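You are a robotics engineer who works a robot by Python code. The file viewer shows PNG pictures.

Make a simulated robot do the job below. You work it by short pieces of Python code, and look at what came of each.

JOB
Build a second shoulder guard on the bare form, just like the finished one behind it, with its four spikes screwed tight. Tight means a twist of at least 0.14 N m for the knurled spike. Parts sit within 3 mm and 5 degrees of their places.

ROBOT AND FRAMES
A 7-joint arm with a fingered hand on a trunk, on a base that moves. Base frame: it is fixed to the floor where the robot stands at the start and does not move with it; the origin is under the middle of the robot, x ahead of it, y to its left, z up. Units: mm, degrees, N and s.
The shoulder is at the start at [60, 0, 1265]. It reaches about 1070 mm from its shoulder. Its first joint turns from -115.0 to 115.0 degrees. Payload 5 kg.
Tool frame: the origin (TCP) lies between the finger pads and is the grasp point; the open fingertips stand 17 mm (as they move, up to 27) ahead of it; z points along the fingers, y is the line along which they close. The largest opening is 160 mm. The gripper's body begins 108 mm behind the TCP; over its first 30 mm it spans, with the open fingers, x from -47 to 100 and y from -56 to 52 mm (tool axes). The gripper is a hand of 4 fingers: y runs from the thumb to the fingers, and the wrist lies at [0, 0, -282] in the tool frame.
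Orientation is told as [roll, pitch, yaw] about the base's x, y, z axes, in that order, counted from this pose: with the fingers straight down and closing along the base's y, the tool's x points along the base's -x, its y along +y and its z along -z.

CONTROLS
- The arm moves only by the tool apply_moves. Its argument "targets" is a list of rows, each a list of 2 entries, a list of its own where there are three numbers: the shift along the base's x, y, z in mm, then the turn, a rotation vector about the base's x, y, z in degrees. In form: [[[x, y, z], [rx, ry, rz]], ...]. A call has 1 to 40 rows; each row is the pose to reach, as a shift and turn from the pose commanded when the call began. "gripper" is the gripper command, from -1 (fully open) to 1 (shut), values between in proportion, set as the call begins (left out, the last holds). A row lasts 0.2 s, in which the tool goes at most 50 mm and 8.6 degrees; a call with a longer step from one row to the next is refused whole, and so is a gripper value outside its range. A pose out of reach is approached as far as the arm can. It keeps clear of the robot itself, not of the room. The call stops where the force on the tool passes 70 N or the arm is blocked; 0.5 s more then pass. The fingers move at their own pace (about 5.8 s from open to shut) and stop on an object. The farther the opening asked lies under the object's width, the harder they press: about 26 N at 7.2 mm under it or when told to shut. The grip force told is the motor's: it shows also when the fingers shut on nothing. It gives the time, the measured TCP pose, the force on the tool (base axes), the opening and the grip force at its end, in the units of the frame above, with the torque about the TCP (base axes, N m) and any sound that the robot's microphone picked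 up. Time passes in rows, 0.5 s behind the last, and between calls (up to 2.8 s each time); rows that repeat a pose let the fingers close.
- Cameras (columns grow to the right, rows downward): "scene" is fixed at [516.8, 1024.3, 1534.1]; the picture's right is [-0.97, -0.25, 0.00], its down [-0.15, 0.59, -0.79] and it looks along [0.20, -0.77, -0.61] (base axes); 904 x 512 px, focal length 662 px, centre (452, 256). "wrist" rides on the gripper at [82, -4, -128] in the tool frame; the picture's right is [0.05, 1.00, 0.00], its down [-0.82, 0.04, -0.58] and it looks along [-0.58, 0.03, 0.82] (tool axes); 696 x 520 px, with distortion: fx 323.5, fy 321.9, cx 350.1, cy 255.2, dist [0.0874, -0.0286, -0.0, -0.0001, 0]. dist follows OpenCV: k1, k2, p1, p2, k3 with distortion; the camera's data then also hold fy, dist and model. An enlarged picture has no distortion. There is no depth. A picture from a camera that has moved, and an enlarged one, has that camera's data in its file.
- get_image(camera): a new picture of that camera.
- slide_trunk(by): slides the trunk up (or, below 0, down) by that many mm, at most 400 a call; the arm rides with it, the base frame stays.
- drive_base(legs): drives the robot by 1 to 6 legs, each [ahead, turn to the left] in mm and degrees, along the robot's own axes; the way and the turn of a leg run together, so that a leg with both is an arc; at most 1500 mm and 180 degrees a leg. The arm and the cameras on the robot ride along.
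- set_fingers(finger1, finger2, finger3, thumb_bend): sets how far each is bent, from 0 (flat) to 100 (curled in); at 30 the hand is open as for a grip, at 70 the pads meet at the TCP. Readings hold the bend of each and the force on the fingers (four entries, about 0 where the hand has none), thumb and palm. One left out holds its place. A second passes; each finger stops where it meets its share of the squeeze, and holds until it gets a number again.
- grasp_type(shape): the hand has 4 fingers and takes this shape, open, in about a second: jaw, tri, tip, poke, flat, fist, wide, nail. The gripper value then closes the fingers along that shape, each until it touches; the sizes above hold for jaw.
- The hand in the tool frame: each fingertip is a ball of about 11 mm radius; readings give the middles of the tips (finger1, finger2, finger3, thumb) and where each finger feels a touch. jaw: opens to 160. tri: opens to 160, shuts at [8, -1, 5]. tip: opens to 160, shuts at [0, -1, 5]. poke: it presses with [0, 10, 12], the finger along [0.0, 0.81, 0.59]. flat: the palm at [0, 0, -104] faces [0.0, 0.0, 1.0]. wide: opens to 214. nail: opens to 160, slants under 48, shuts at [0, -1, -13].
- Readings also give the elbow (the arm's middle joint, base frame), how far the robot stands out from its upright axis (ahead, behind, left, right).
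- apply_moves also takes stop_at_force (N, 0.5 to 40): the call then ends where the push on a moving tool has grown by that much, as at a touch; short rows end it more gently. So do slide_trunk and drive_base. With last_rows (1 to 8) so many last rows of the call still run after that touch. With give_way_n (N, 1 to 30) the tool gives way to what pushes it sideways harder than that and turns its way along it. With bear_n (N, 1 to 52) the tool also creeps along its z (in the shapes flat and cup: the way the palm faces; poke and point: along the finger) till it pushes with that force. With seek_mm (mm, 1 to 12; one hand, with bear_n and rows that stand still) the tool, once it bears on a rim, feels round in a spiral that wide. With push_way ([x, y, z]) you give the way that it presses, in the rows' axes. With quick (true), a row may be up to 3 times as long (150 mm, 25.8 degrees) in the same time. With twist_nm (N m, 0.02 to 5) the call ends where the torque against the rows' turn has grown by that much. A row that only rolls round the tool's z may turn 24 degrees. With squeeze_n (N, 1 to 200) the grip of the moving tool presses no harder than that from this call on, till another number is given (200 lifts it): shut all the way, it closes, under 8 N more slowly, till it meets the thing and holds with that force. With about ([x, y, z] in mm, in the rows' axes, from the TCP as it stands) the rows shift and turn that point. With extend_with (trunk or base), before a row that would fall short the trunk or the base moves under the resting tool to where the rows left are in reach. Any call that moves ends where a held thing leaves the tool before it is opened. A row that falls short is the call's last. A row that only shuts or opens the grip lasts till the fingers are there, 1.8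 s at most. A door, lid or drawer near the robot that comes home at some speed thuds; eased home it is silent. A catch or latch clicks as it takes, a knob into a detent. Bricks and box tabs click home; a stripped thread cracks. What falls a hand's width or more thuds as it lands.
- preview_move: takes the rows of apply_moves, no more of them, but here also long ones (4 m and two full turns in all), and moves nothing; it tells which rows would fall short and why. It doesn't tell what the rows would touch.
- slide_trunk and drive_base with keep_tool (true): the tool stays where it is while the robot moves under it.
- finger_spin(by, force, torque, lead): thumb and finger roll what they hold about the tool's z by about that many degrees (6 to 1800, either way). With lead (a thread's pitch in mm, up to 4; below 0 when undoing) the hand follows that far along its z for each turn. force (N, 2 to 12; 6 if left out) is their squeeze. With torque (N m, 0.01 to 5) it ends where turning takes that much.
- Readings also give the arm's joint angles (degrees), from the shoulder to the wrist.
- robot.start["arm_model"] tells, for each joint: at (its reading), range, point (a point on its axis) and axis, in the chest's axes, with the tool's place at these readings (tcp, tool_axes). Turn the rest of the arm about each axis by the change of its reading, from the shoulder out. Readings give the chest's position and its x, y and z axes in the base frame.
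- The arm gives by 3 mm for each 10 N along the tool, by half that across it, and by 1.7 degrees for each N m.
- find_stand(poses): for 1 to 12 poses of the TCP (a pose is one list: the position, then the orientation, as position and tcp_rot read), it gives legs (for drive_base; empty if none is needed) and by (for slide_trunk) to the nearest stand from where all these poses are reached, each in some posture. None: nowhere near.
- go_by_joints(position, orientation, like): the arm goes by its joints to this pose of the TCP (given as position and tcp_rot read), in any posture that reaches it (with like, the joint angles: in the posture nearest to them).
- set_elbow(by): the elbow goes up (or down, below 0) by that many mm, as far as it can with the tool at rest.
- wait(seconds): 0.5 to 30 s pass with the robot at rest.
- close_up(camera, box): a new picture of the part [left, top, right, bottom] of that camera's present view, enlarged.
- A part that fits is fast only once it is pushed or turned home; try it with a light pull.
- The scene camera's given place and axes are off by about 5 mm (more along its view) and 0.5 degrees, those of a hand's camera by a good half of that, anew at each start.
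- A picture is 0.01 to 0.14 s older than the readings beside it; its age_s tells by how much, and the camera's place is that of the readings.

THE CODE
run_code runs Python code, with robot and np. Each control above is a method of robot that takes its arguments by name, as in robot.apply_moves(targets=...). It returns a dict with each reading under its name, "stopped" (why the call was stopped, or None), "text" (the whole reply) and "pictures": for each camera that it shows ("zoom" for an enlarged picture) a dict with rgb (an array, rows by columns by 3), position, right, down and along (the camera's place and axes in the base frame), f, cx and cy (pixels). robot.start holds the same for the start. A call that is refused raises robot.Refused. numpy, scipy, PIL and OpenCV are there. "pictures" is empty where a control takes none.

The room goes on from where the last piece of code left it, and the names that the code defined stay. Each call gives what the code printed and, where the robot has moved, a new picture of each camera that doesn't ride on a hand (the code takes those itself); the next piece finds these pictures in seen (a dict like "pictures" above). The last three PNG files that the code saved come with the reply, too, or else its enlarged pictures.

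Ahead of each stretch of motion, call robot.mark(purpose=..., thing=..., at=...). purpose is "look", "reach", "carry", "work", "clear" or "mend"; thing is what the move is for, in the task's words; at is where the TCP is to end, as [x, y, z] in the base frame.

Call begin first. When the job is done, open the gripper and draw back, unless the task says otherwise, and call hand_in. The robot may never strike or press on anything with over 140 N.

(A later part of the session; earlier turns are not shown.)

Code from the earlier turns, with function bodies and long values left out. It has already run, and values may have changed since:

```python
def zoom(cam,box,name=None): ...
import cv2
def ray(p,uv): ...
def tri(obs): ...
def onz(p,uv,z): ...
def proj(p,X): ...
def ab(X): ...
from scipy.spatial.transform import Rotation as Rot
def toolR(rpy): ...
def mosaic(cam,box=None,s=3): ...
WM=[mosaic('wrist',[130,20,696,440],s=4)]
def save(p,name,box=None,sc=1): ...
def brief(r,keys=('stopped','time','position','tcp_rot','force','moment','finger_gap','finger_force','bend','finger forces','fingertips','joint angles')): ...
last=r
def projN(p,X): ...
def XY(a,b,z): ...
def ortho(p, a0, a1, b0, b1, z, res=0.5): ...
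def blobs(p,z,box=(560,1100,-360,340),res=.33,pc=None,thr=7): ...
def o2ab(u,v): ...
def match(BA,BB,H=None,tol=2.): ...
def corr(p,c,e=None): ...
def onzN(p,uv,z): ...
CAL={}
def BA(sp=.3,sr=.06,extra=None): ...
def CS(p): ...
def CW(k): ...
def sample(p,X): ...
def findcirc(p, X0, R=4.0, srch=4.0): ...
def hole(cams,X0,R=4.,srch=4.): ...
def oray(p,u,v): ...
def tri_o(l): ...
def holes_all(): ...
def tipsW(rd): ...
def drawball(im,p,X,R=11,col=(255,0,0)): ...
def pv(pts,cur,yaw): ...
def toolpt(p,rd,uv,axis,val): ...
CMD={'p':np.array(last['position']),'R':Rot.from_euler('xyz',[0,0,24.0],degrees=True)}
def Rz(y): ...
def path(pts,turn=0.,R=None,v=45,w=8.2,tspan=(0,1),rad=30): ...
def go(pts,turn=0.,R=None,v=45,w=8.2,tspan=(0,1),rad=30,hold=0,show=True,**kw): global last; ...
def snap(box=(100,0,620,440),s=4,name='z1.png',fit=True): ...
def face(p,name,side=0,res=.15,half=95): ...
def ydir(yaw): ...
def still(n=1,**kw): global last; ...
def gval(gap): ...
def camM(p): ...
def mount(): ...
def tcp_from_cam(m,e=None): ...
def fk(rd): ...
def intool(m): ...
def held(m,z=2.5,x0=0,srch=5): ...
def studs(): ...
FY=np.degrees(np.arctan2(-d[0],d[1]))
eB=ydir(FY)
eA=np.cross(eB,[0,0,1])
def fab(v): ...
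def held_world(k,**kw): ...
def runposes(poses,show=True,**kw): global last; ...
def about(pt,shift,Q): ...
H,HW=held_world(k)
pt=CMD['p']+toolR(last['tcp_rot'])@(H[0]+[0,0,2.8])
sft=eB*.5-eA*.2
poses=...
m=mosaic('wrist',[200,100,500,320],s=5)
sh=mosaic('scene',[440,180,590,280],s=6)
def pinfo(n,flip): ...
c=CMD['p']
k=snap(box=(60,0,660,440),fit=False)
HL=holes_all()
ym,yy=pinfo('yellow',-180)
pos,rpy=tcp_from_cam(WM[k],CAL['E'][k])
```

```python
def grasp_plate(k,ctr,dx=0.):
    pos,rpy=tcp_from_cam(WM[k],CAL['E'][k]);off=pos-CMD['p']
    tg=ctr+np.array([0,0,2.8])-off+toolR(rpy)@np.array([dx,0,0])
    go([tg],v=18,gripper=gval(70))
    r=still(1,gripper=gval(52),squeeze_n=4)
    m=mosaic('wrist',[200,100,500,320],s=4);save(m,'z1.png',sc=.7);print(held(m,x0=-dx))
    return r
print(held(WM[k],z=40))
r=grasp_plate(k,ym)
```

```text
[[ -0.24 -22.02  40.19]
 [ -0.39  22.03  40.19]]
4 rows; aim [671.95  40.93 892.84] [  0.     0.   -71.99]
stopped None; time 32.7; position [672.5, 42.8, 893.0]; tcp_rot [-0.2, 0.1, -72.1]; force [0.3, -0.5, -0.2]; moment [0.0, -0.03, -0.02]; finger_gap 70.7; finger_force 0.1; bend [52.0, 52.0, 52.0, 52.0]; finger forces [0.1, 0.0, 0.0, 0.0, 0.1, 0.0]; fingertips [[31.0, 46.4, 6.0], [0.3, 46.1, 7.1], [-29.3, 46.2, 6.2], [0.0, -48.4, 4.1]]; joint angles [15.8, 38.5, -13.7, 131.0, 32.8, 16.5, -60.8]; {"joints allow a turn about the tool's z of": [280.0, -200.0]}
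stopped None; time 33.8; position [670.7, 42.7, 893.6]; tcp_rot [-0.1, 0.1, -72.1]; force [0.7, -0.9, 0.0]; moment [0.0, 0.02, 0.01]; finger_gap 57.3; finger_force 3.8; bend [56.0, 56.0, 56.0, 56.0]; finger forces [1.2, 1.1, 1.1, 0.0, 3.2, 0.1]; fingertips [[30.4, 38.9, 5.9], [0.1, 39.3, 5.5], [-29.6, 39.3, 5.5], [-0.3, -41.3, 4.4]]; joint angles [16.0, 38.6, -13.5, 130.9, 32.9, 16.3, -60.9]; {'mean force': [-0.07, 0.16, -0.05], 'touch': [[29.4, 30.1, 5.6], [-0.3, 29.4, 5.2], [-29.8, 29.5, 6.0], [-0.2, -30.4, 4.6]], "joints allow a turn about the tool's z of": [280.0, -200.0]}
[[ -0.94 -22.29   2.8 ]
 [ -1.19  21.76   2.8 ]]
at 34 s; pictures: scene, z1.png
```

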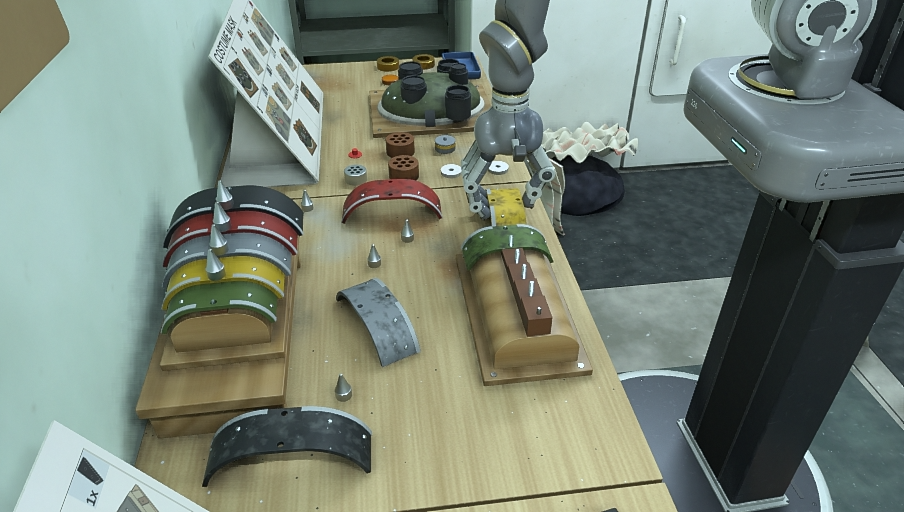

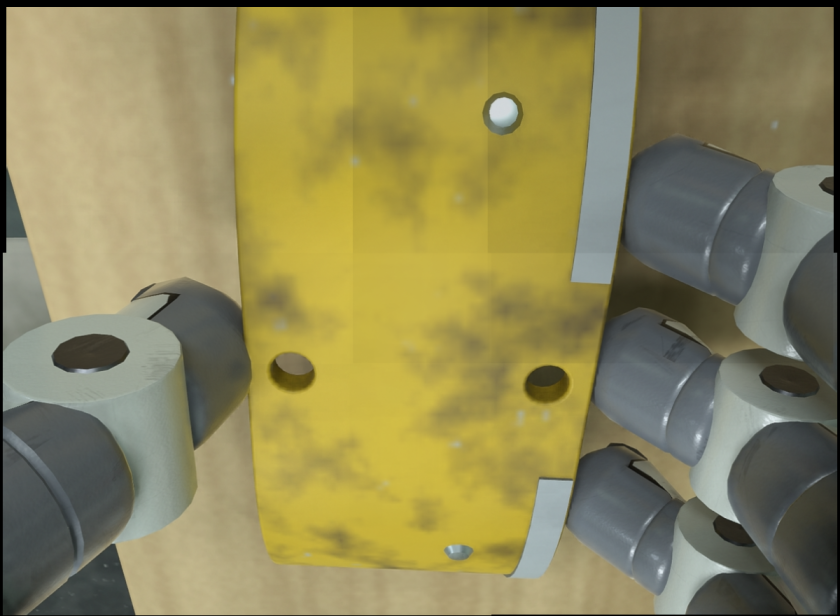

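```python
SP=studs();d=SP[4]-SP[1];FY=np.degrees(np.arctan2(-d[0],d[1]));eB=ydir(FY);eA=np.cross(eB,[0,0,1])
pc=(SP[1]+SP[2])/2
tg=pc+eA*1.0-np.array([1.3,0,0])
robot.mark(purpose='carry',thing='yellow plate',at=[float(pc[0]),float(pc[1]),949])
c=CMD['p']
r=go([[c[0],c[1],1008],[tg[0],tg[1],1008],[tg[0],tg[1],SP[2][2]+18]],turn=FY-180-yy,R=Rz(FY-180),tspan=(.2,.7),v=28,rad=35)
def check_hover(jt,jf,x0=0):
    global SP
    k=snap(box=(60,0,660,440),fit=False);BA(sp=.6,sr=.08);SP=studs()
    H,HW=held_world(k,x0=x0);print(H);print('thumb-side hole',fab(HW[0]-SP[jt]),'finger-side hole',fab(HW[1]-SP[jf]))
    p=CW(k)
    for j in(1,2,3,4):
        if j not in (jt,jf):
            c_,e_=findcirc(p,SP[j],2.3,1.5);print('stud seen',j,fab(c_-SP[j]),e_)
    sh=mosaic('scene',[440,190,610,330],s=6);p=CS(sh);im=p['rgb'].copy()
    for X in list(SP)+list(HW): cv2.circle(im,tuple(int(round(v)) for v in projN(p,X)),2,(255,0,255),-1)
    save(im,'z2.png');return k,H,HW
k,H,HW=check_hover(2,1)
```

```text
18 rows; aim [623.51 237.84 965.7 ] [   0.      0.   -158.08]
stopped None; time 37.8; position [622.5, 240.0, 965.7]; tcp_rot [0.0, -0.2, -157.8]; force [-0.2, -0.6, 0.0]; moment [0.0, 0.01, 0.0]; finger_gap 56.7; finger_force 3.9; bend [56.0, 56.0, 56.0, 56.0]; finger forces [1.2, 1.2, 1.0, 0.0, 3.4, 0.0]; fingertips [[30.4, 38.9, 5.9], [0.1, 39.3, 5.5], [-29.6, 39.3, 5.5], [-0.3, -41.3, 4.4]]; joint angles [-43.6, 34.0, -44.9, 134.7, 42.5, 35.2, 39.3]; {'touch': [[30.2, 29.9, 5.8], [0.3, 30.2, 5.7], [-29.5, 30.0, 5.3], [-0.1, -30.3, 3.5]], "joints allow a turn about the tool's z of": [180.0, -310.0]}
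image 9 matches 5 shift (np.float64(0.0), np.float64(0.0))
scene [2.39 4.1  4.99 0.04 0.05 0.37] [1.02 2.35 2.02 0.01 0.06 0.05]
wrist [ 0.31  1.1  -2.12 -0.2  -0.31  0.01] [0.27 1.71 2.4  0.04 0.05 0.07]
z 847.3756570098133 2.948869285167167
[[-0.11  0.48 -0.34 -0.06 -0.06 -0.01]
 [ 0.48 -0.51 -0.47 -0.02 -0.05  0.03]
 [-0.78  0.16  0.25  0.05  0.05 -0.01]
 [-0.39  0.15 -0.3   0.01  0.06 -0.03]
 [ 0.92  0.14 -0.18 -0.01  0.01 -0.01]
 [-0.48  0.02  0.36  0.    0.01 -0.01]
 [ 0.55  0.34  0.19  0.   -0.06 -0.02]
 [-0.39 -0.14  0.12 -0.03  0.01 -0.  ]
 [ 0.1  -0.89 -0.22 -0.07  0.01  0.03]
 [ 0.14  0.25  0.66  0.02  0.01  0.03]]
rms 0.03508234021474374
tcp [623.56 240.09 965.35] [   0.02   -0.26 -157.79] off [ 0.05  2.25 -0.35]
[[ -1.17 -22.1    3.26]
 [ -1.37  21.95   3.26]]
thumb-side hole [-0.55  2.7  14.3 ] finger-side hole [-0.53  2.63 20.35]
stud seen 3 [0.73 1.   0.  ] 5.085995
stud seen 4 [0.   0.54 0.  ] 11.209422
at 38 s; pictures: scene, z1.png, z2.png
```

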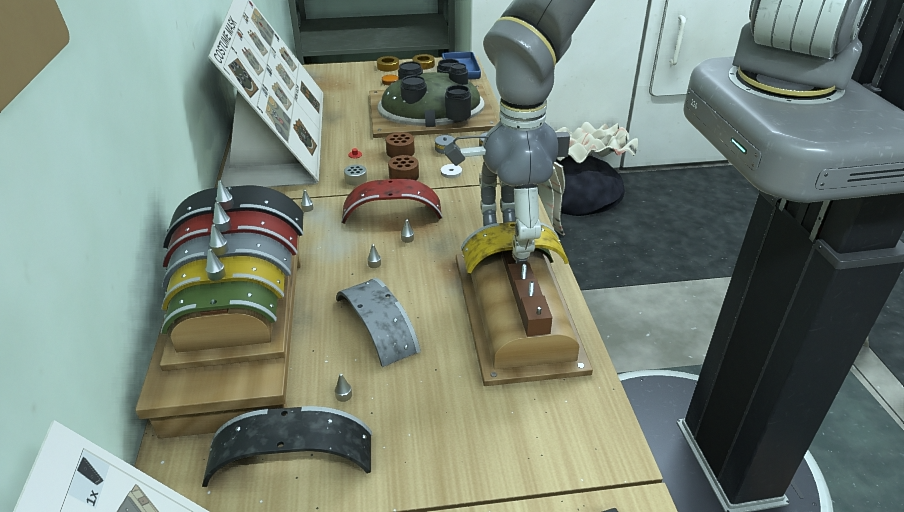

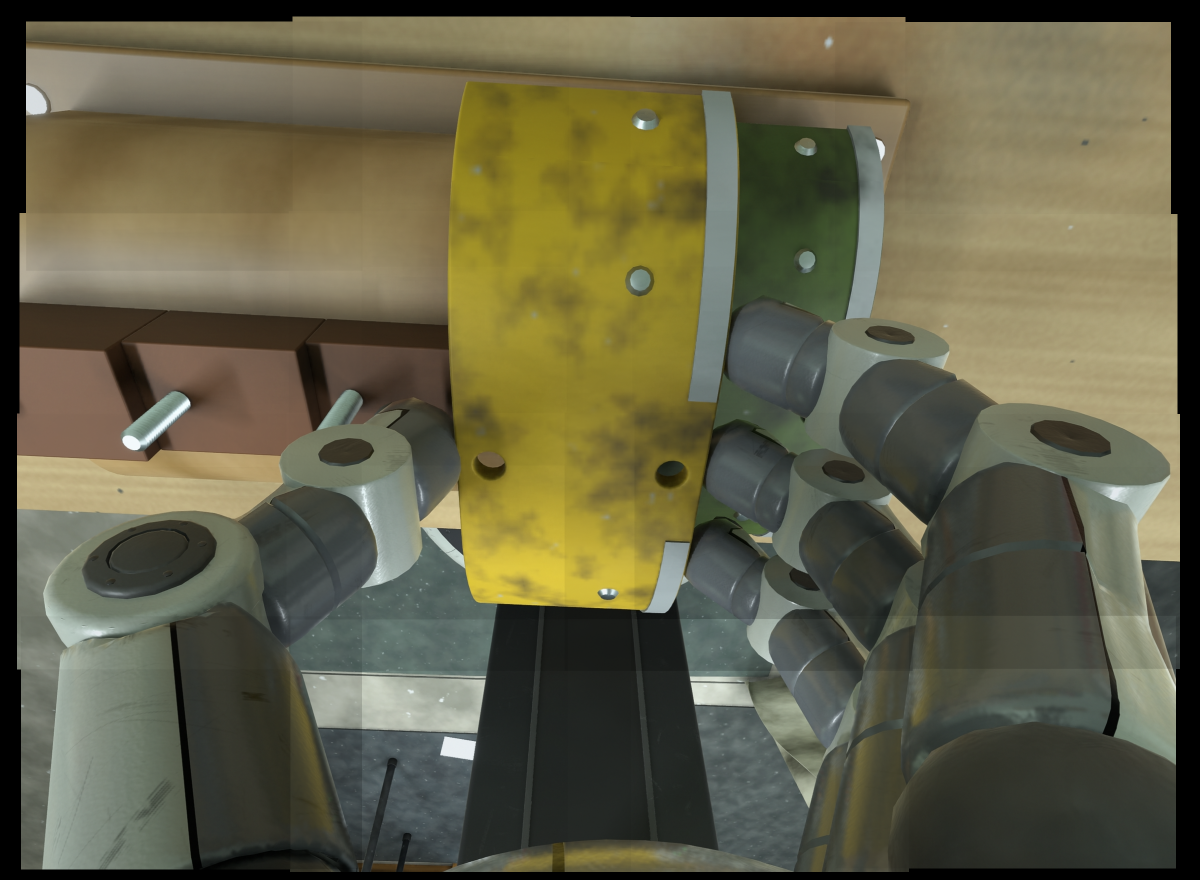

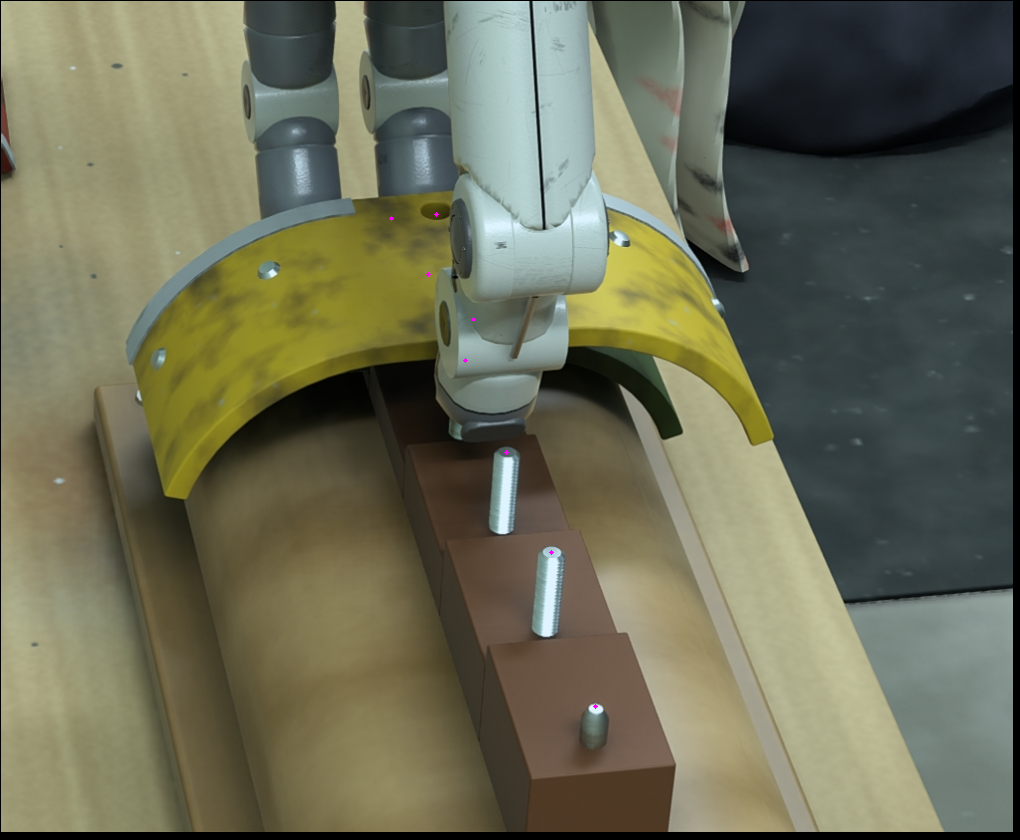

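```python
def rel(shift,Q=None,pt=None,n=4,hold=0,**kw):
    rv=np.zeros(3) if Q is None else Q.as_rotvec();pt=CMD['p'] if pt is None else pt
    return runposes([about(pt,np.array(shift)*t,Rot.from_rotvec(rv*t)) for t in list(np.arange(1,n+1)/n)+[1]*hold],**kw)
UP=np.array([0,0,1.])
pt=CMD['p']+toolR(last['tcp_rot'])@(H[0]+[0,0,2.8])
r=rel(eA*.5-eB*2.3-UP*6.7,Rot.from_rotvec(eA*np.radians(4.3)),pt,n=3)
k,H,HW=check_hover(2,1)
```

```text
3 rows; aim [624.98 235.53 957.32]
stopped None; time 38.8; position [625.1, 237.3, 957.6]; tcp_rot [-4.0, 0.4, -158.2]; force [0.2, -0.2, 0.0]; moment [0.0, -0.02, -0.02]; finger_gap 56.7; finger_force 3.8; bend [56.0, 56.0, 56.0, 56.0]; finger forces [1.1, 1.1, 1.1, 0.0, 3.4, 0.0]; fingertips [[30.4, 38.9, 5.9], [0.1, 39.3, 5.5], [-29.6, 39.3, 5.5], [-0.3, -41.3, 4.4]]; joint angles [-36.1, 33.4, -40.3, 135.0, 47.7, 35.1, 31.4]; {'touch': [[29.6, 30.4, 5.4], [-0.8, 29.5, 5.6], [-30.3, 30.3, 5.8], [-0.3, -30.9, 3.6]], "joints allow a turn about the tool's z of": [170.0, -300.0]}
image 10 matches 4 shift (np.float64(0.0), np.float64(-1.0))
scene [2.76 3.72 4.56 0.04 0.03 0.35] [1.   2.33 1.96 0.01 0.06 0.05]
wrist [ 0.37  1.32 -2.73 -0.2  -0.29 -0.01] [0.26 1.68 2.35 0.04 0.05 0.07]
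z 847.9801840176501 2.900762627517835
[[-0.04  0.45 -0.39 -0.06 -0.06 -0.02]
 [ 0.48 -0.45 -0.51 -0.02 -0.05  0.03]
 [-0.81  0.19  0.23  0.05  0.05 -0.01]
 [-0.41  0.17 -0.31  0.01  0.07 -0.03]
 [ 0.91  0.13 -0.21 -0.01  0.01 -0.02]
 [-0.49  0.01  0.34  0.    0.01 -0.02]
 [ 0.28  0.44  0.13 -0.   -0.05 -0.03]
 [-0.68 -0.02  0.06 -0.03  0.02 -0.01]
 [ 0.02 -0.96 -0.25 -0.08  0.01  0.02]
 [-0.12  0.32  0.59  0.02  0.03  0.02]
 [ 0.89 -0.3   0.39  0.   -0.04  0.05]]
rms 0.035164680483174296
tcp [625.82 237.58 957.88] [  -4.04    0.33 -158.24] off [0.84 2.05 0.56]
[[ -0.99 -22.07   2.65]
 [ -1.24  21.98   2.65]]
thumb-side hole [ 1.08 -0.49  8.4 ] finger-side hole [ 0.72 -0.46 11.33]
stud seen 3 [ 1.8  -0.35  0.  ] 3.0473425
stud seen 4 [-0.1   0.69  0.  ] 10.613208
at 39 s; pictures: scene, z1.png, z2.png
```

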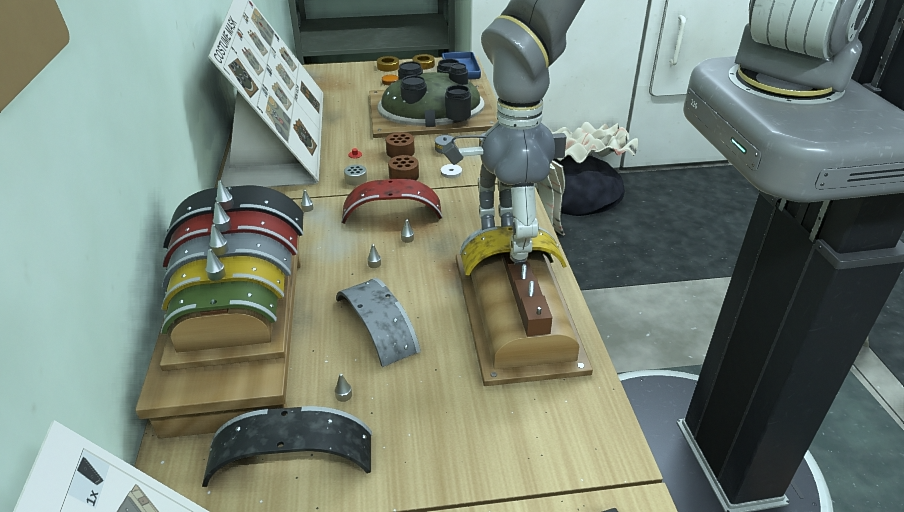

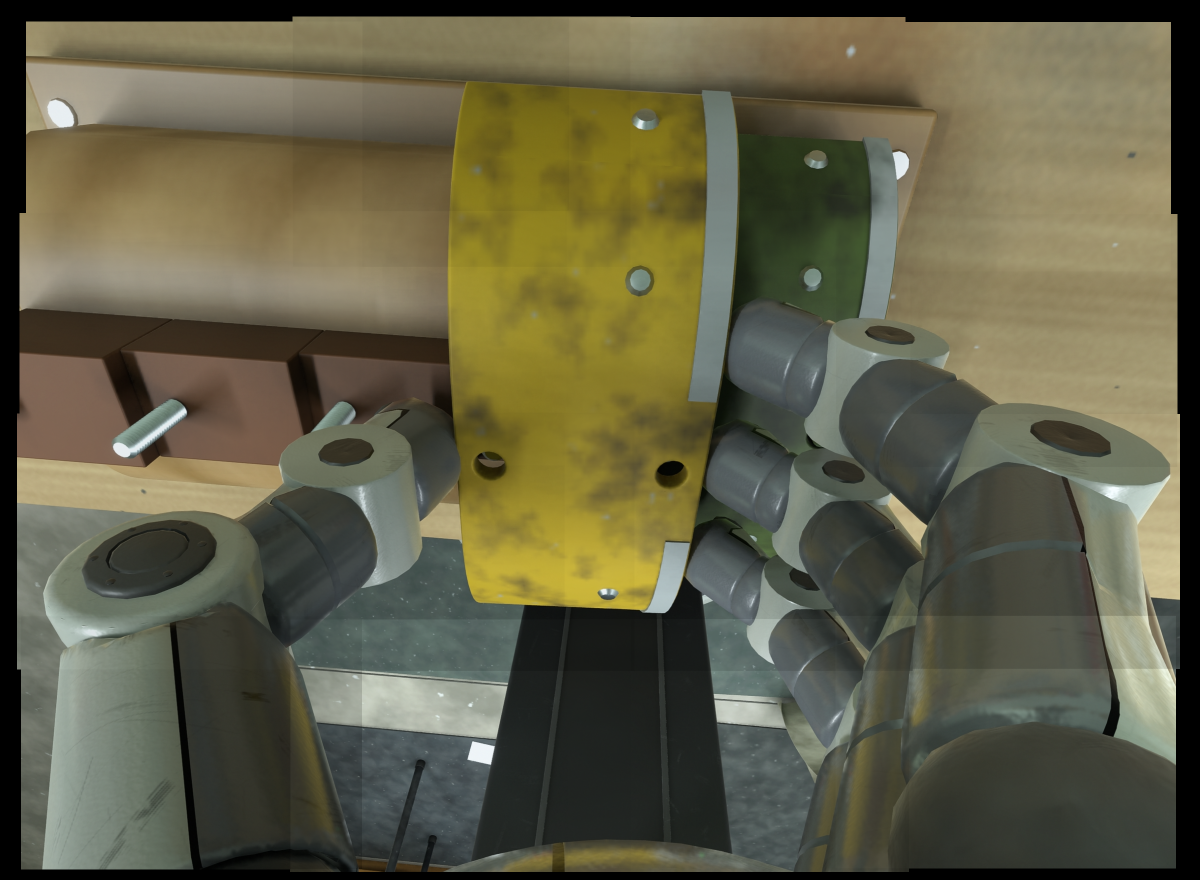

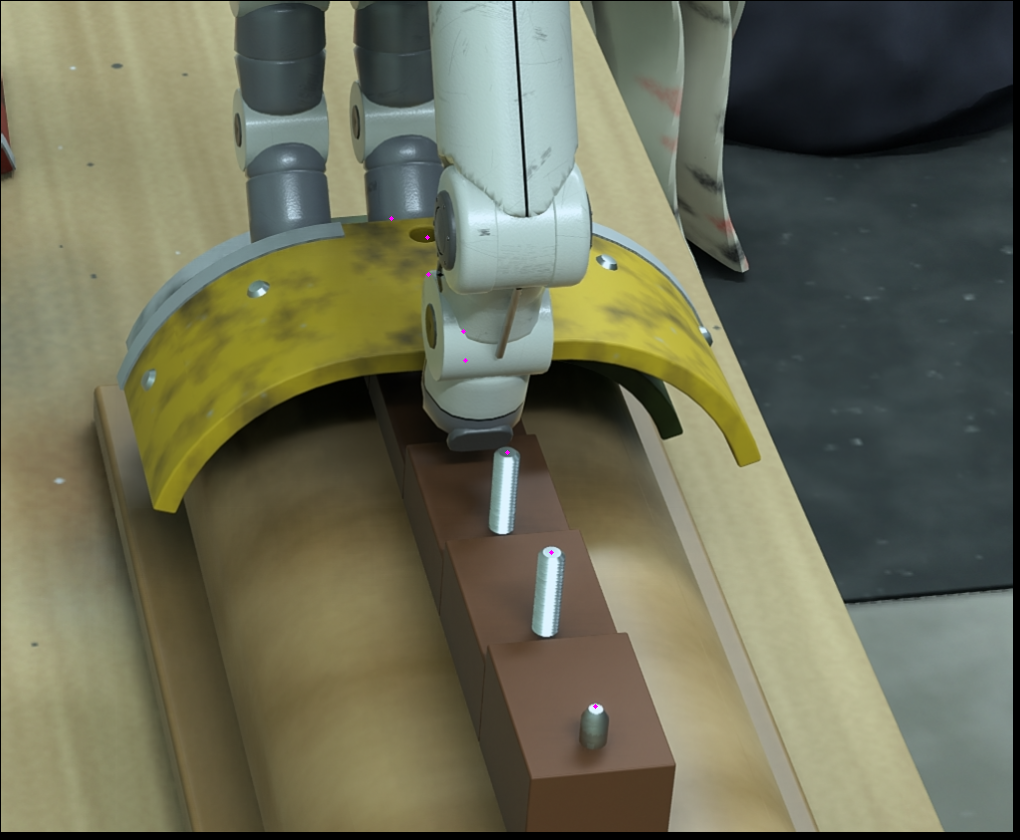

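```python
def lower(sft,dz,first=1.5,step=1.3,F=3):
    zs=[first*.5,first]+list(np.linspace(first,dz,int(np.ceil((dz-first)/step))+1)[1:])
    r=runposes([(CMD['p']+sft*min(1,z/first)-UP*z,CMD['R']) for z in zs],stop_at_force=F)
    m=mosaic('wrist',[200,130,500,320],s=5);save(m,'z1.png',sc=.7)
    sh=mosaic('scene',[440,190,610,330],s=6);save(sh,'z2.png')
    return r
r=lower(-eA*1.2+eB*.6,8.0)
```

```text
7 rows; aim [623.64 235.64 949.32]
stopped None; time 40.5; position [623.7, 239.1, 950.2]; tcp_rot [-4.0, 0.2, -158.3]; force [-0.7, 0.0, -0.1]; moment [0.0, -0.01, 0.03]; finger_gap 56.7; finger_force 4.4; bend [56.0, 56.0, 56.0, 56.0]; finger forces [1.1, 1.1, 1.1, 0.0, 3.4, 0.0]; fingertips [[30.4, 38.9, 5.9], [0.1, 39.3, 5.5], [-29.6, 39.3, 5.5], [-0.3, -41.3, 4.4]]; joint angles [-35.7, 34.8, -39.6, 135.0, 50.8, 34.5, 29.2]; {'touch': [[29.4, 29.5, 6.2], [-0.3, 29.5, 5.9], [-30.1, 30.1, 6.0], [0.1, -30.3, 4.4]], "joints allow a turn about the tool's z of": [170.0, -310.0]}
at 41 s; pictures: scene, z1.png, z2.png
```

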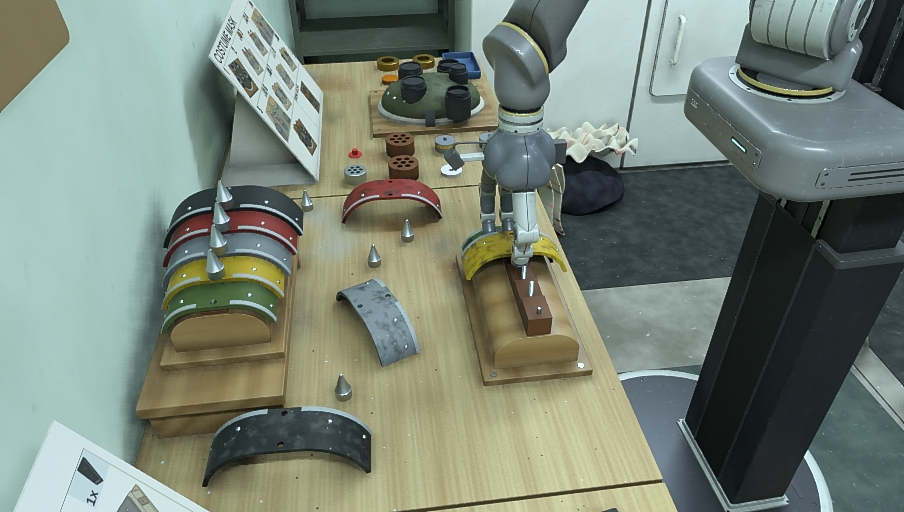

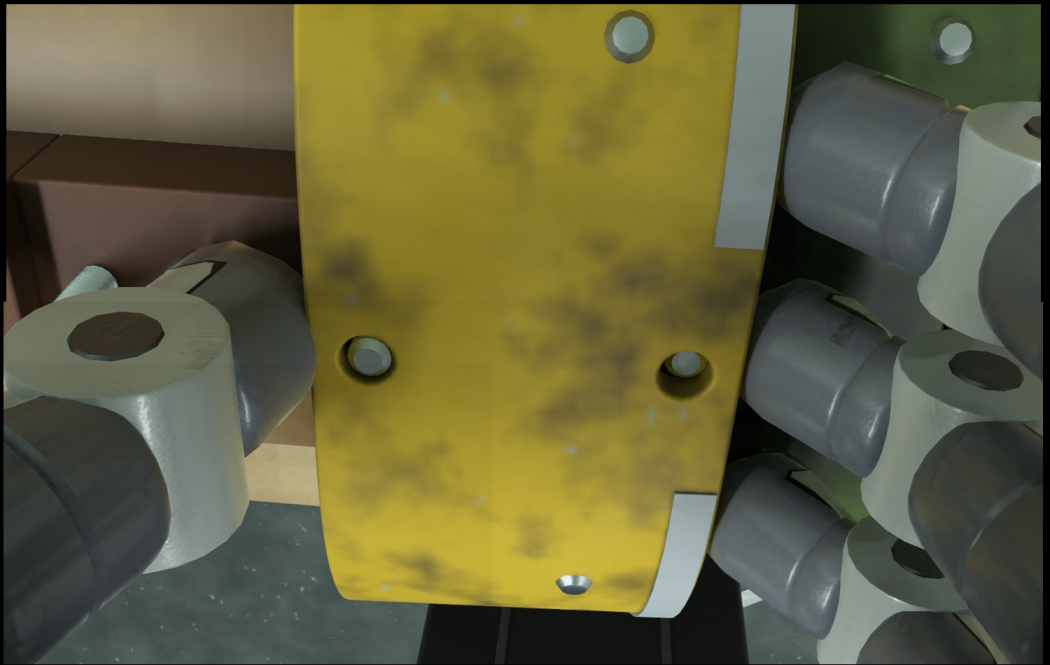

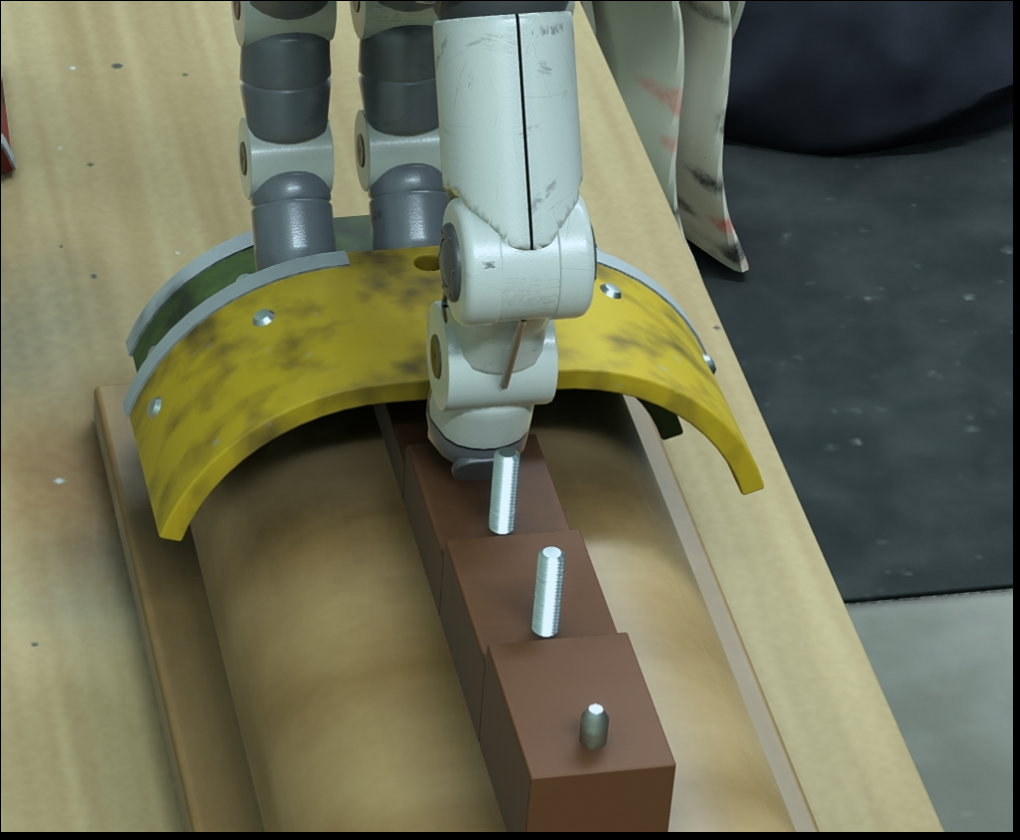

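```python
def release(name):
    robot.mark(purpose='clear',thing=name,at=[float(x) for x in CMD['p']])
    r=still(1,gripper=gval(65))
    m=mosaic('wrist',[200,100,500,320],s=5);save(m,'z1.png',sc=.7)
    sh=mosaic('scene',[440,190,610,350],s=5);save(sh,'z2.png')
release('yellow plate')
print('thumb pip',toolpt(CW(8),WM[8]['rd'],(260,1110),0,17),toolpt(CW(8),WM[8]['rd'],(50,1200),0,13))
print('f1 pip',toolpt(CW(8),WM[8]['rd'],(1087*2,441*2),0,45),toolpt(CW(9),WM[9]['rd'],(1170*2,465*2),0,44))
for n_,uv,uw in [('green hole',(467,859),None)]: pass
m1=CW(1);save(m1,'z3.png',box=(450,950,1500,1560))
```

```text
stopped None; time 41.5; position [623.7, 239.1, 950.2]; tcp_rot [-4.0, 0.3, -158.2]; force [0.1, 0.4, 0.4]; moment [0.0, 0.0, -0.01]; finger_gap 64.8; finger_force 0.1; bend [54.0, 54.0, 54.0, 54.0]; finger forces [0.0, 0.3, 0.1, 0.0, 0.1, 0.1]; fingertips [[29.7, 42.8, 5.1], [-0.6, 42.5, 6.0], [-30.2, 43.8, 5.6], [0.0, -44.6, 4.1]]; joint angles [-35.7, 34.8, -39.6, 135.0, 50.8, 34.5, 29.2]; {'mean force': [-0.18, -0.35, 0.09], 'touch': [None, [-6.9, 43.0, 19.1], None, None], "joints allow a turn about the tool's z of": [170.0, -310.0]}
thumb pip [ 17.   -68.58 -55.38] [ 13.   -81.48 -61.69]
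f1 pip [ 45.    62.95 -57.75] [ 44.    71.96 -60.86]
at 42 s; pictures: scene, z1.png, z2.png, z3.png
```

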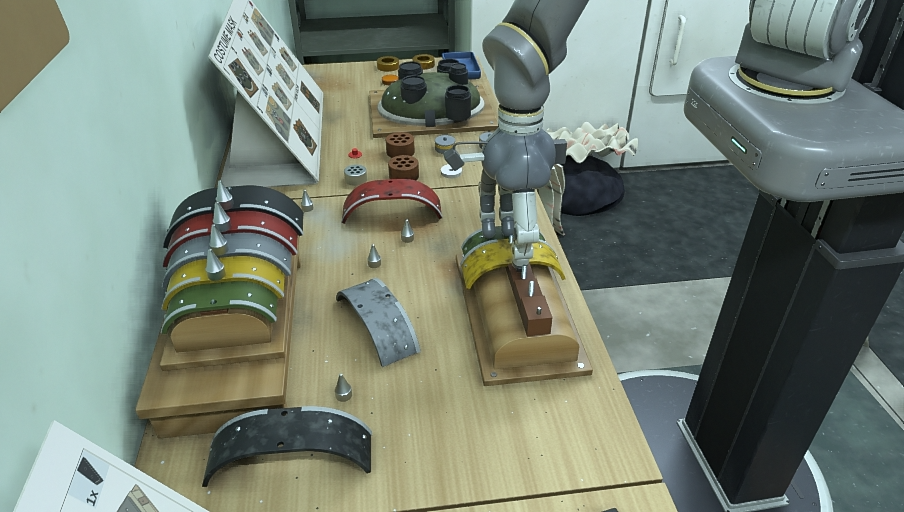

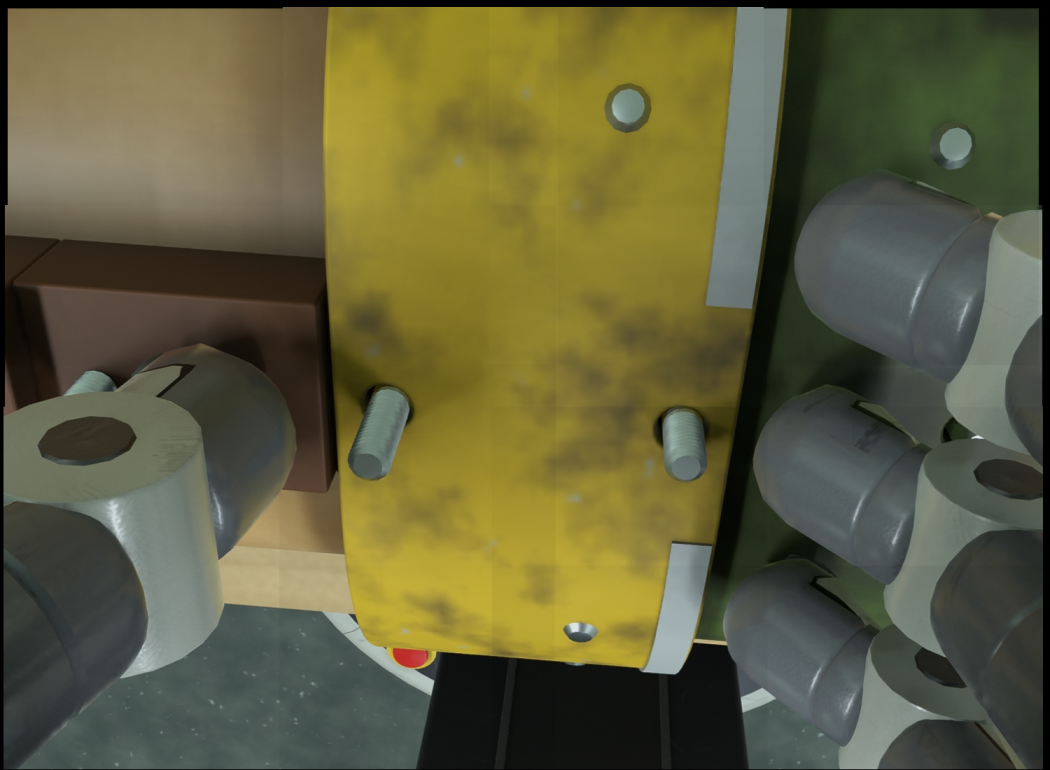

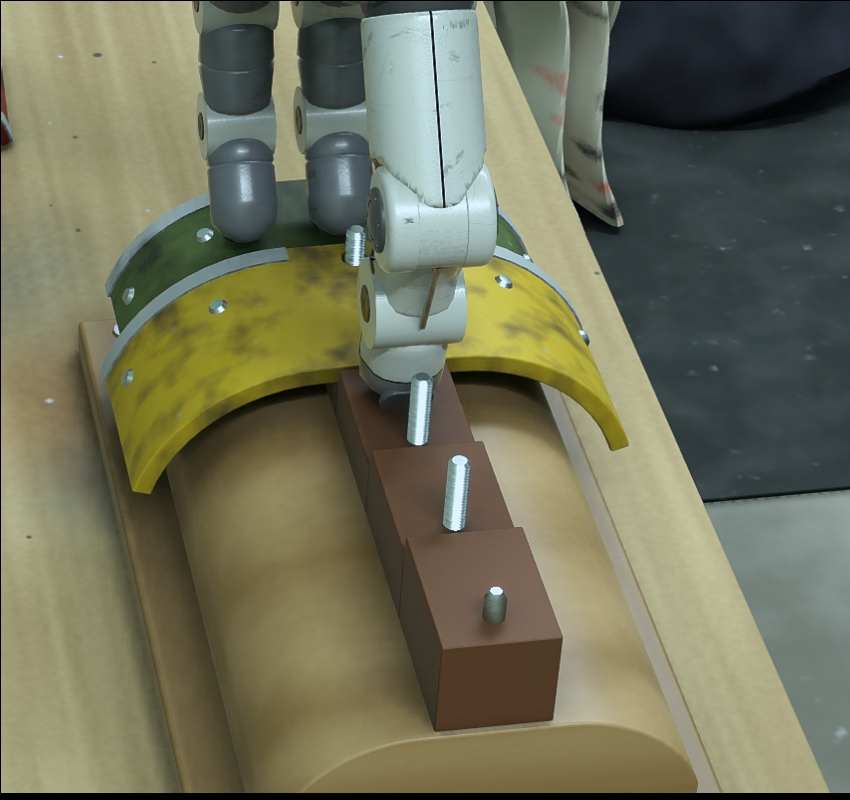

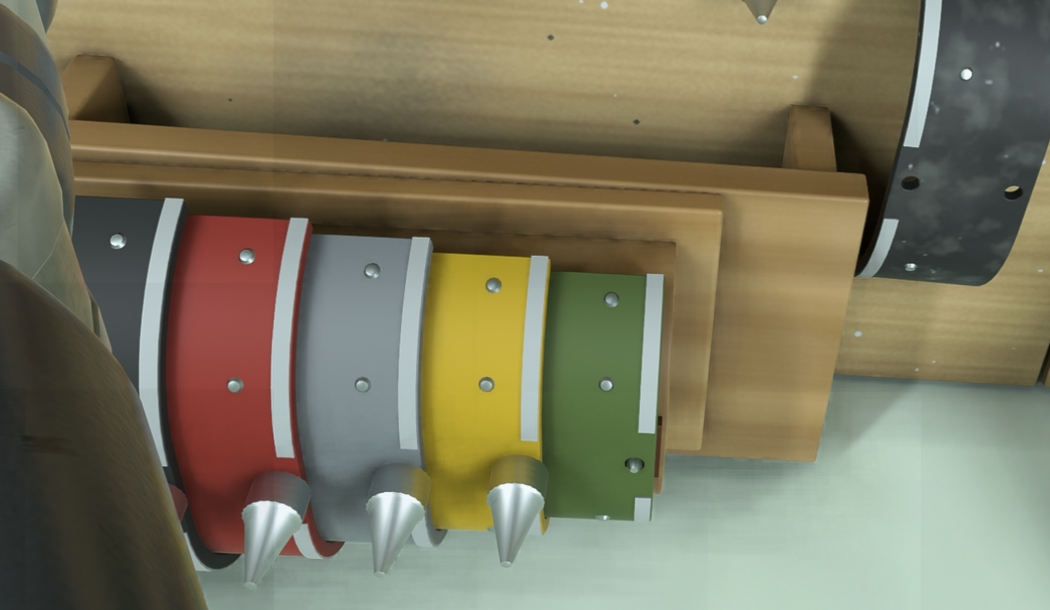

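```python
import io,contextlib
def quiet(f,*a,**kw):
    with contextlib.redirect_stdout(io.StringIO()): return f(*a,**kw)
def look_plate(n,flip):
    global HL
    k=snap(box=(60,0,660,440),fit=False);quiet(BA,sp=.6,sr=.08)
    HL=quiet(holes_all);m_,y_=pinfo(n,flip)
    pos,rpy=tcp_from_cam(WM[k],CAL['E'][k]);print('off',pos-CMD['p'],rpy,y_,'to plate',pos-m_,'z',CAL['z'])
    return k,m_,y_
HL=quiet(holes_all);pm,py=pinfo('gray',-180)
robot.mark(purpose='reach',thing='grey plate',at=[float(pm[0]),float(pm[1]),float(pm[2]+3)])
c=CMD['p']
go([[c[0],c[1],1005],[pm[0],pm[1],995],[pm[0],pm[1],pm[2]+40]],turn=py-(FY-180),R=Rz(py),tspan=(.12,.75),v=30,rad=25)
k,pm,py=look_plate('gray',-180);print(held(WM[k],z=40))
```

```text
14 rows; aim [804.07 357.89 935.5 ] [  0.     0.   134.88]
stopped None; time 44.8; position [804.3, 359.2, 934.6]; tcp_rot [-0.1, 0.3, 134.8]; force [0.0, -0.4, -0.7]; moment [0.0, -0.02, 0.0]; finger_gap 65.6; finger_force 0.1; bend [54.0, 53.0, 54.0, 54.0]; finger forces [0.1, 0.1, 0.0, 0.0, 0.1, 0.1]; fingertips [[29.7, 42.8, 5.1], [0.3, 43.5, 6.5], [-30.2, 43.8, 5.6], [0.2, -46.4, 4.2]]; joint angles [-43.0, 65.3, -56.1, 93.8, 44.3, 67.5, 105.4]; {"joints allow a turn about the tool's z of": [90.0, -350.0]}
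image 11 matches 21 shift (np.float64(0.0), np.float64(0.0))
off [ 0.99  1.7  -0.81] [  0.06   0.27 134.93] -225.01972803504765 to plate [ 0.94  1.4  39.73] z 847.4516432870628
[[ -0.14 -20.54  40.39]
 [ -0.09  23.51  40.39]]
at 45 s; pictures: scene, z1.png
```

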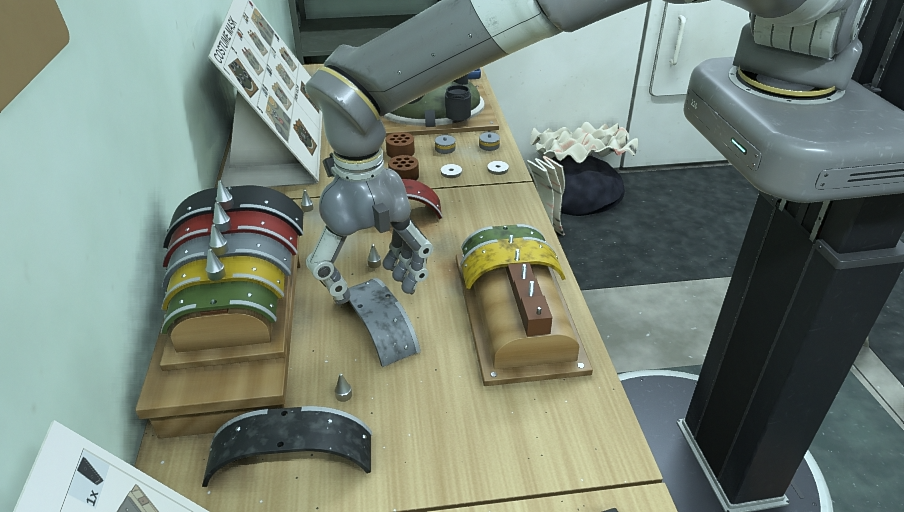

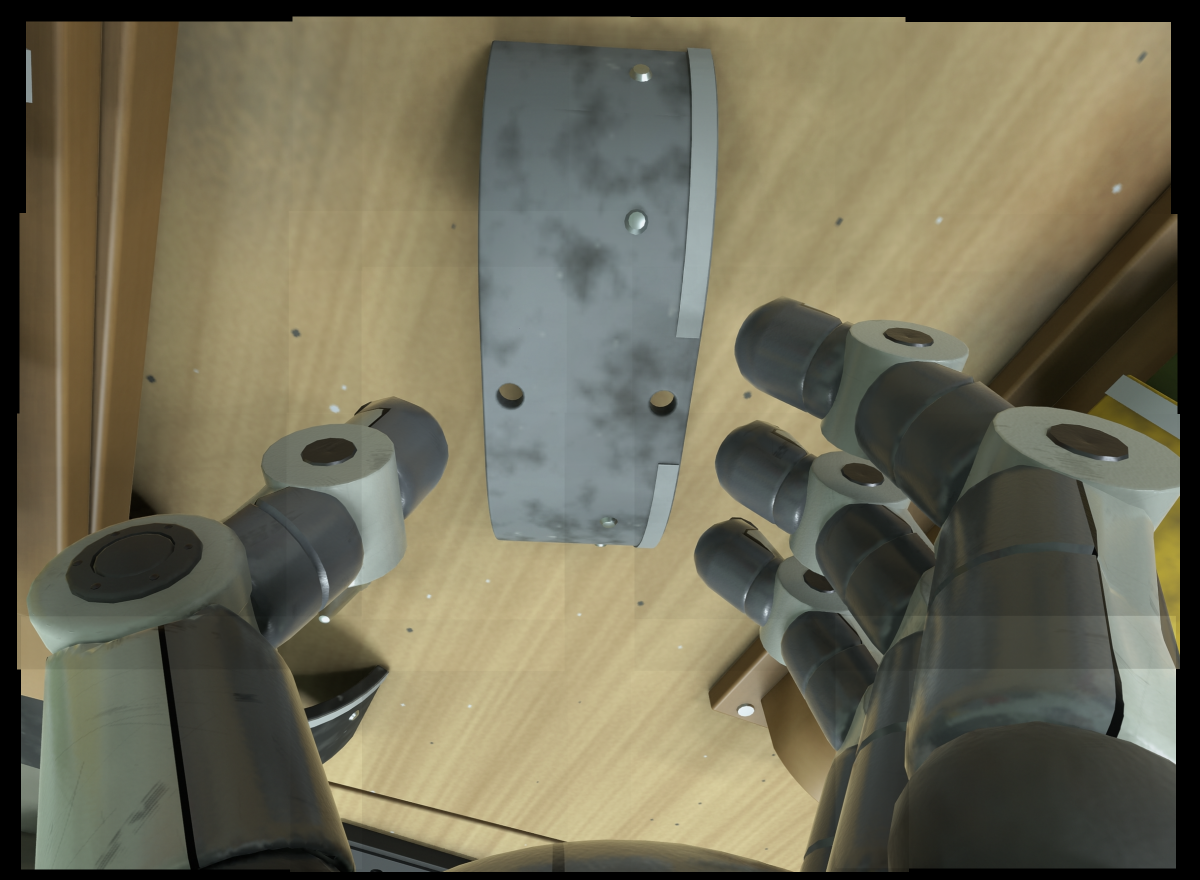

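```python
r=grasp_plate(k,pm-UP*.3)
```

```text
4 rows; aim [803.13 356.49 898.27] [  0.     0.   134.88]
stopped None; time 46.0; position [802.5, 358.9, 898.4]; tcp_rot [-0.1, 0.3, 134.9]; force [-0.2, -0.5, 0.0]; moment [-0.02, 0.02, -0.02]; finger_gap 70.5; finger_force 0.1; bend [52.0, 52.0, 52.0, 52.0]; finger forces [0.0, 0.1, 0.0, 0.0, 0.0, 0.1]; fingertips [[29.8, 45.7, 6.0], [0.3, 46.5, 6.0], [-29.9, 46.2, 5.7], [0.0, -48.1, 3.9]]; joint angles [-41.7, 68.4, -53.8, 93.1, 48.0, 64.5, 105.0]; {"joints allow a turn about the tool's z of": [80.0, -350.0]}
stopped None; time 47.1; position [802.5, 359.0, 898.6]; tcp_rot [-0.1, 0.3, 134.9]; force [-0.3, 0.3, 0.2]; moment [-0.03, 0.0, 0.0]; finger_gap 57.4; finger_force 3.6; bend [56.0, 56.0, 56.0, 56.0]; finger forces [1.0, 1.0, 0.9, 0.0, 3.0, 0.0]; fingertips [[30.3, 39.4, 6.0], [0.1, 38.8, 6.5], [-29.5, 38.7, 5.9], [0.3, -40.9, 4.3]]; joint angles [-41.7, 68.3, -53.8, 93.1, 48.0, 64.5, 105.0]; {'mean force': [0.09, -0.13, -0.21], 'touch': [[29.8, 29.8, 6.0], [0.5, 30.4, 4.7], [-30.1, 29.9, 6.0], [0.2, -30.1, 3.8]], "joints allow a turn about the tool's z of": [80.0, -350.0]}
[[ -0.7  -21.94   3.56]
 [ -0.4   22.11   3.56]]
at 47 s; pictures: scene, z1.png
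```

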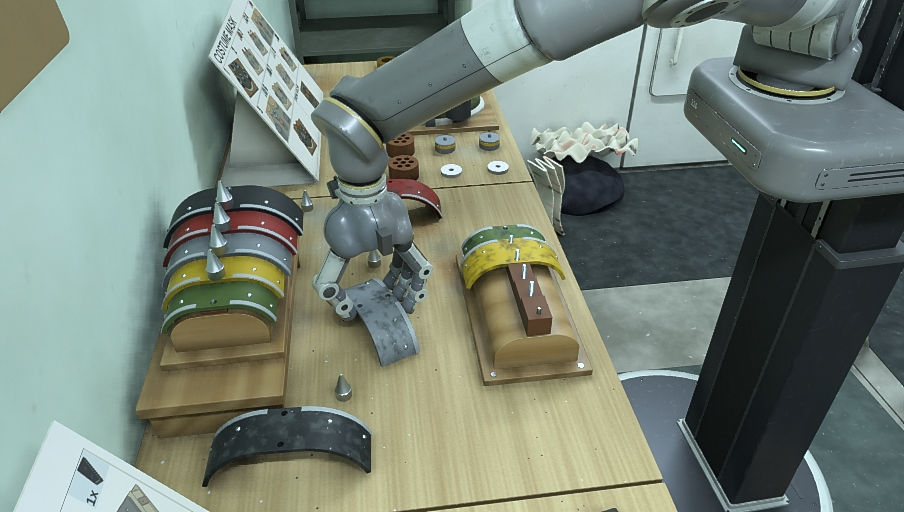

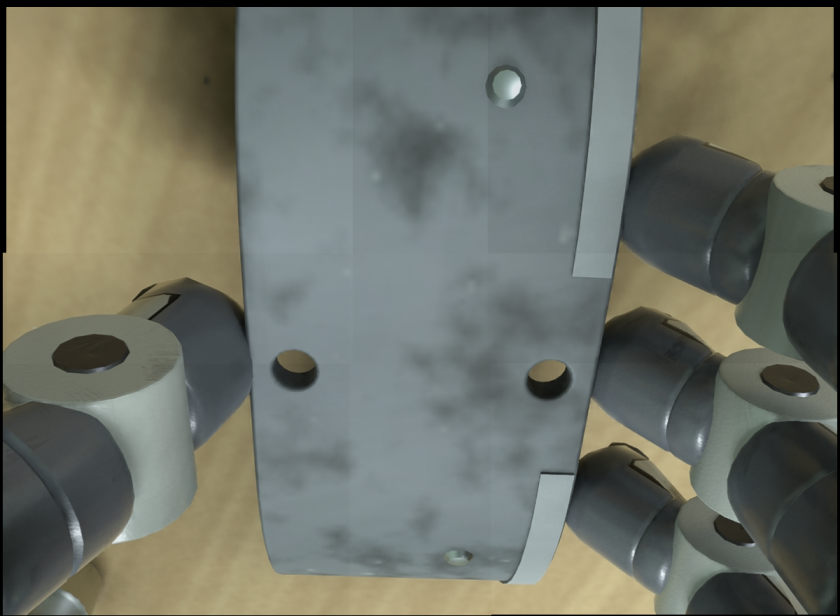

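```python
SP=studs();d=SP[4]-SP[1];FY=np.degrees(np.arctan2(-d[0],d[1]));eB=ydir(FY);eA=np.cross(eB,[0,0,1])
pc=(SP[2]+SP[3])/2
tg=pc+eA*.5-np.array([.3,1.8,0])
TILT=Rot.from_rotvec(eA*np.radians(4.2))
robot.mark(purpose='carry',thing='grey plate',at=[float(pc[0]),float(pc[1]),956])
c=CMD['p']
r=go([[c[0]-3,c[1]-1,1025],[tg[0],tg[1],1025],[tg[0],tg[1],SP[3][2]+12]],turn=FY-180-py,R=TILT*Rz(FY-180-.3),tspan=(.2,.75),v=28,rad=35)
def check_hover(jt,jf,x0=0):
    global SP
    k=snap(box=(60,0,660,440),fit=False);quiet(BA,sp=.6,sr=.08);SP=studs()
    H,HW=held_world(k,x0=x0);print(H);print('thumb-side hole',fab(HW[0]-SP[jt]),'finger-side hole',fab(HW[1]-SP[jf]))
    p=CW(k)
    for j in(1,2,3,4):
        if j not in (jt,jf):
            c_,e_=findcirc(p,SP[j],2.3,1.5);print('stud seen',j,fab(c_-SP[j]),e_)
    sh=mosaic('scene',[440,200,610,360],s=6);p=CS(sh);im=p['rgb'].copy()
    for i,j in((0,jt),(1,jf)):
        c_,e_=findcirc(p,HW[i],4,2);X,ee=tri([(p,projN(p,c_)),(CW(k),projN(CW(k),HW[i]))]);print('stereo hole',i,fab(X-SP[j]),ee,e_)
    for X in list(SP)+list(HW): cv2.circle(im,tuple(int(round(v)) for v in projN(p,X)),2,(255,0,255),-1)
    save(im,'z2.png');return k,H,HW
k,H,HW=check_hover(3,2)
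```

```text
16 rows; aim [607.45 276.79 966.06] [  -4.2    -0.02 -158.32]
stopped None; time 50.8; position [608.1, 277.5, 965.2]; tcp_rot [-4.1, 0.0, -158.2]; force [1.0, 0.3, -0.1]; moment [0.01, 0.0, -0.02]; finger_gap 56.7; finger_force 4.4; bend [56.0, 56.0, 56.0, 56.0]; finger forces [1.2, 1.2, 1.3, 0.1, 3.7, 0.0]; fingertips [[29.8, 39.1, 7.3], [-0.6, 39.0, 6.9], [-30.0, 39.2, 6.6], [0.3, -40.9, 4.3]]; joint angles [-43.9, 32.9, -41.8, 134.3, 45.6, 36.4, 39.5]; {'touch': [[29.6, 29.0, 6.4], [0.5, 29.4, 5.8], [-29.3, 28.9, 6.0], [0.2, -30.9, 3.6]], "joints allow a turn about the tool's z of": [180.0, -310.0]}
image 12 matches 3 shift (np.float64(0.0), np.float64(0.0))
tcp [608.54 278.32 965.6 ] [  -4.05   -0.13 -158.19] off [ 1.09  1.53 -0.45]
[[ -0.81 -22.4    3.56]
 [ -0.45  21.65   3.56]]
thumb-side hole [0.35 0.01 9.26] finger-side hole [ 0.56  0.07 12.28]
stud seen 1 [1.52 0.3  0.  ] 4.4418254
stud seen 4 [ 1.9  -0.23  0.  ] 4.228409
stereo hole 0 [1.31 0.19 8.77] [1.1, 1.1] 3.90623
stereo hole 1 [ 0.96  0.14 12.92] [0.0, 0.0] 5.9556365
at 51 s; pictures: scene, z1.png, z2.png
```

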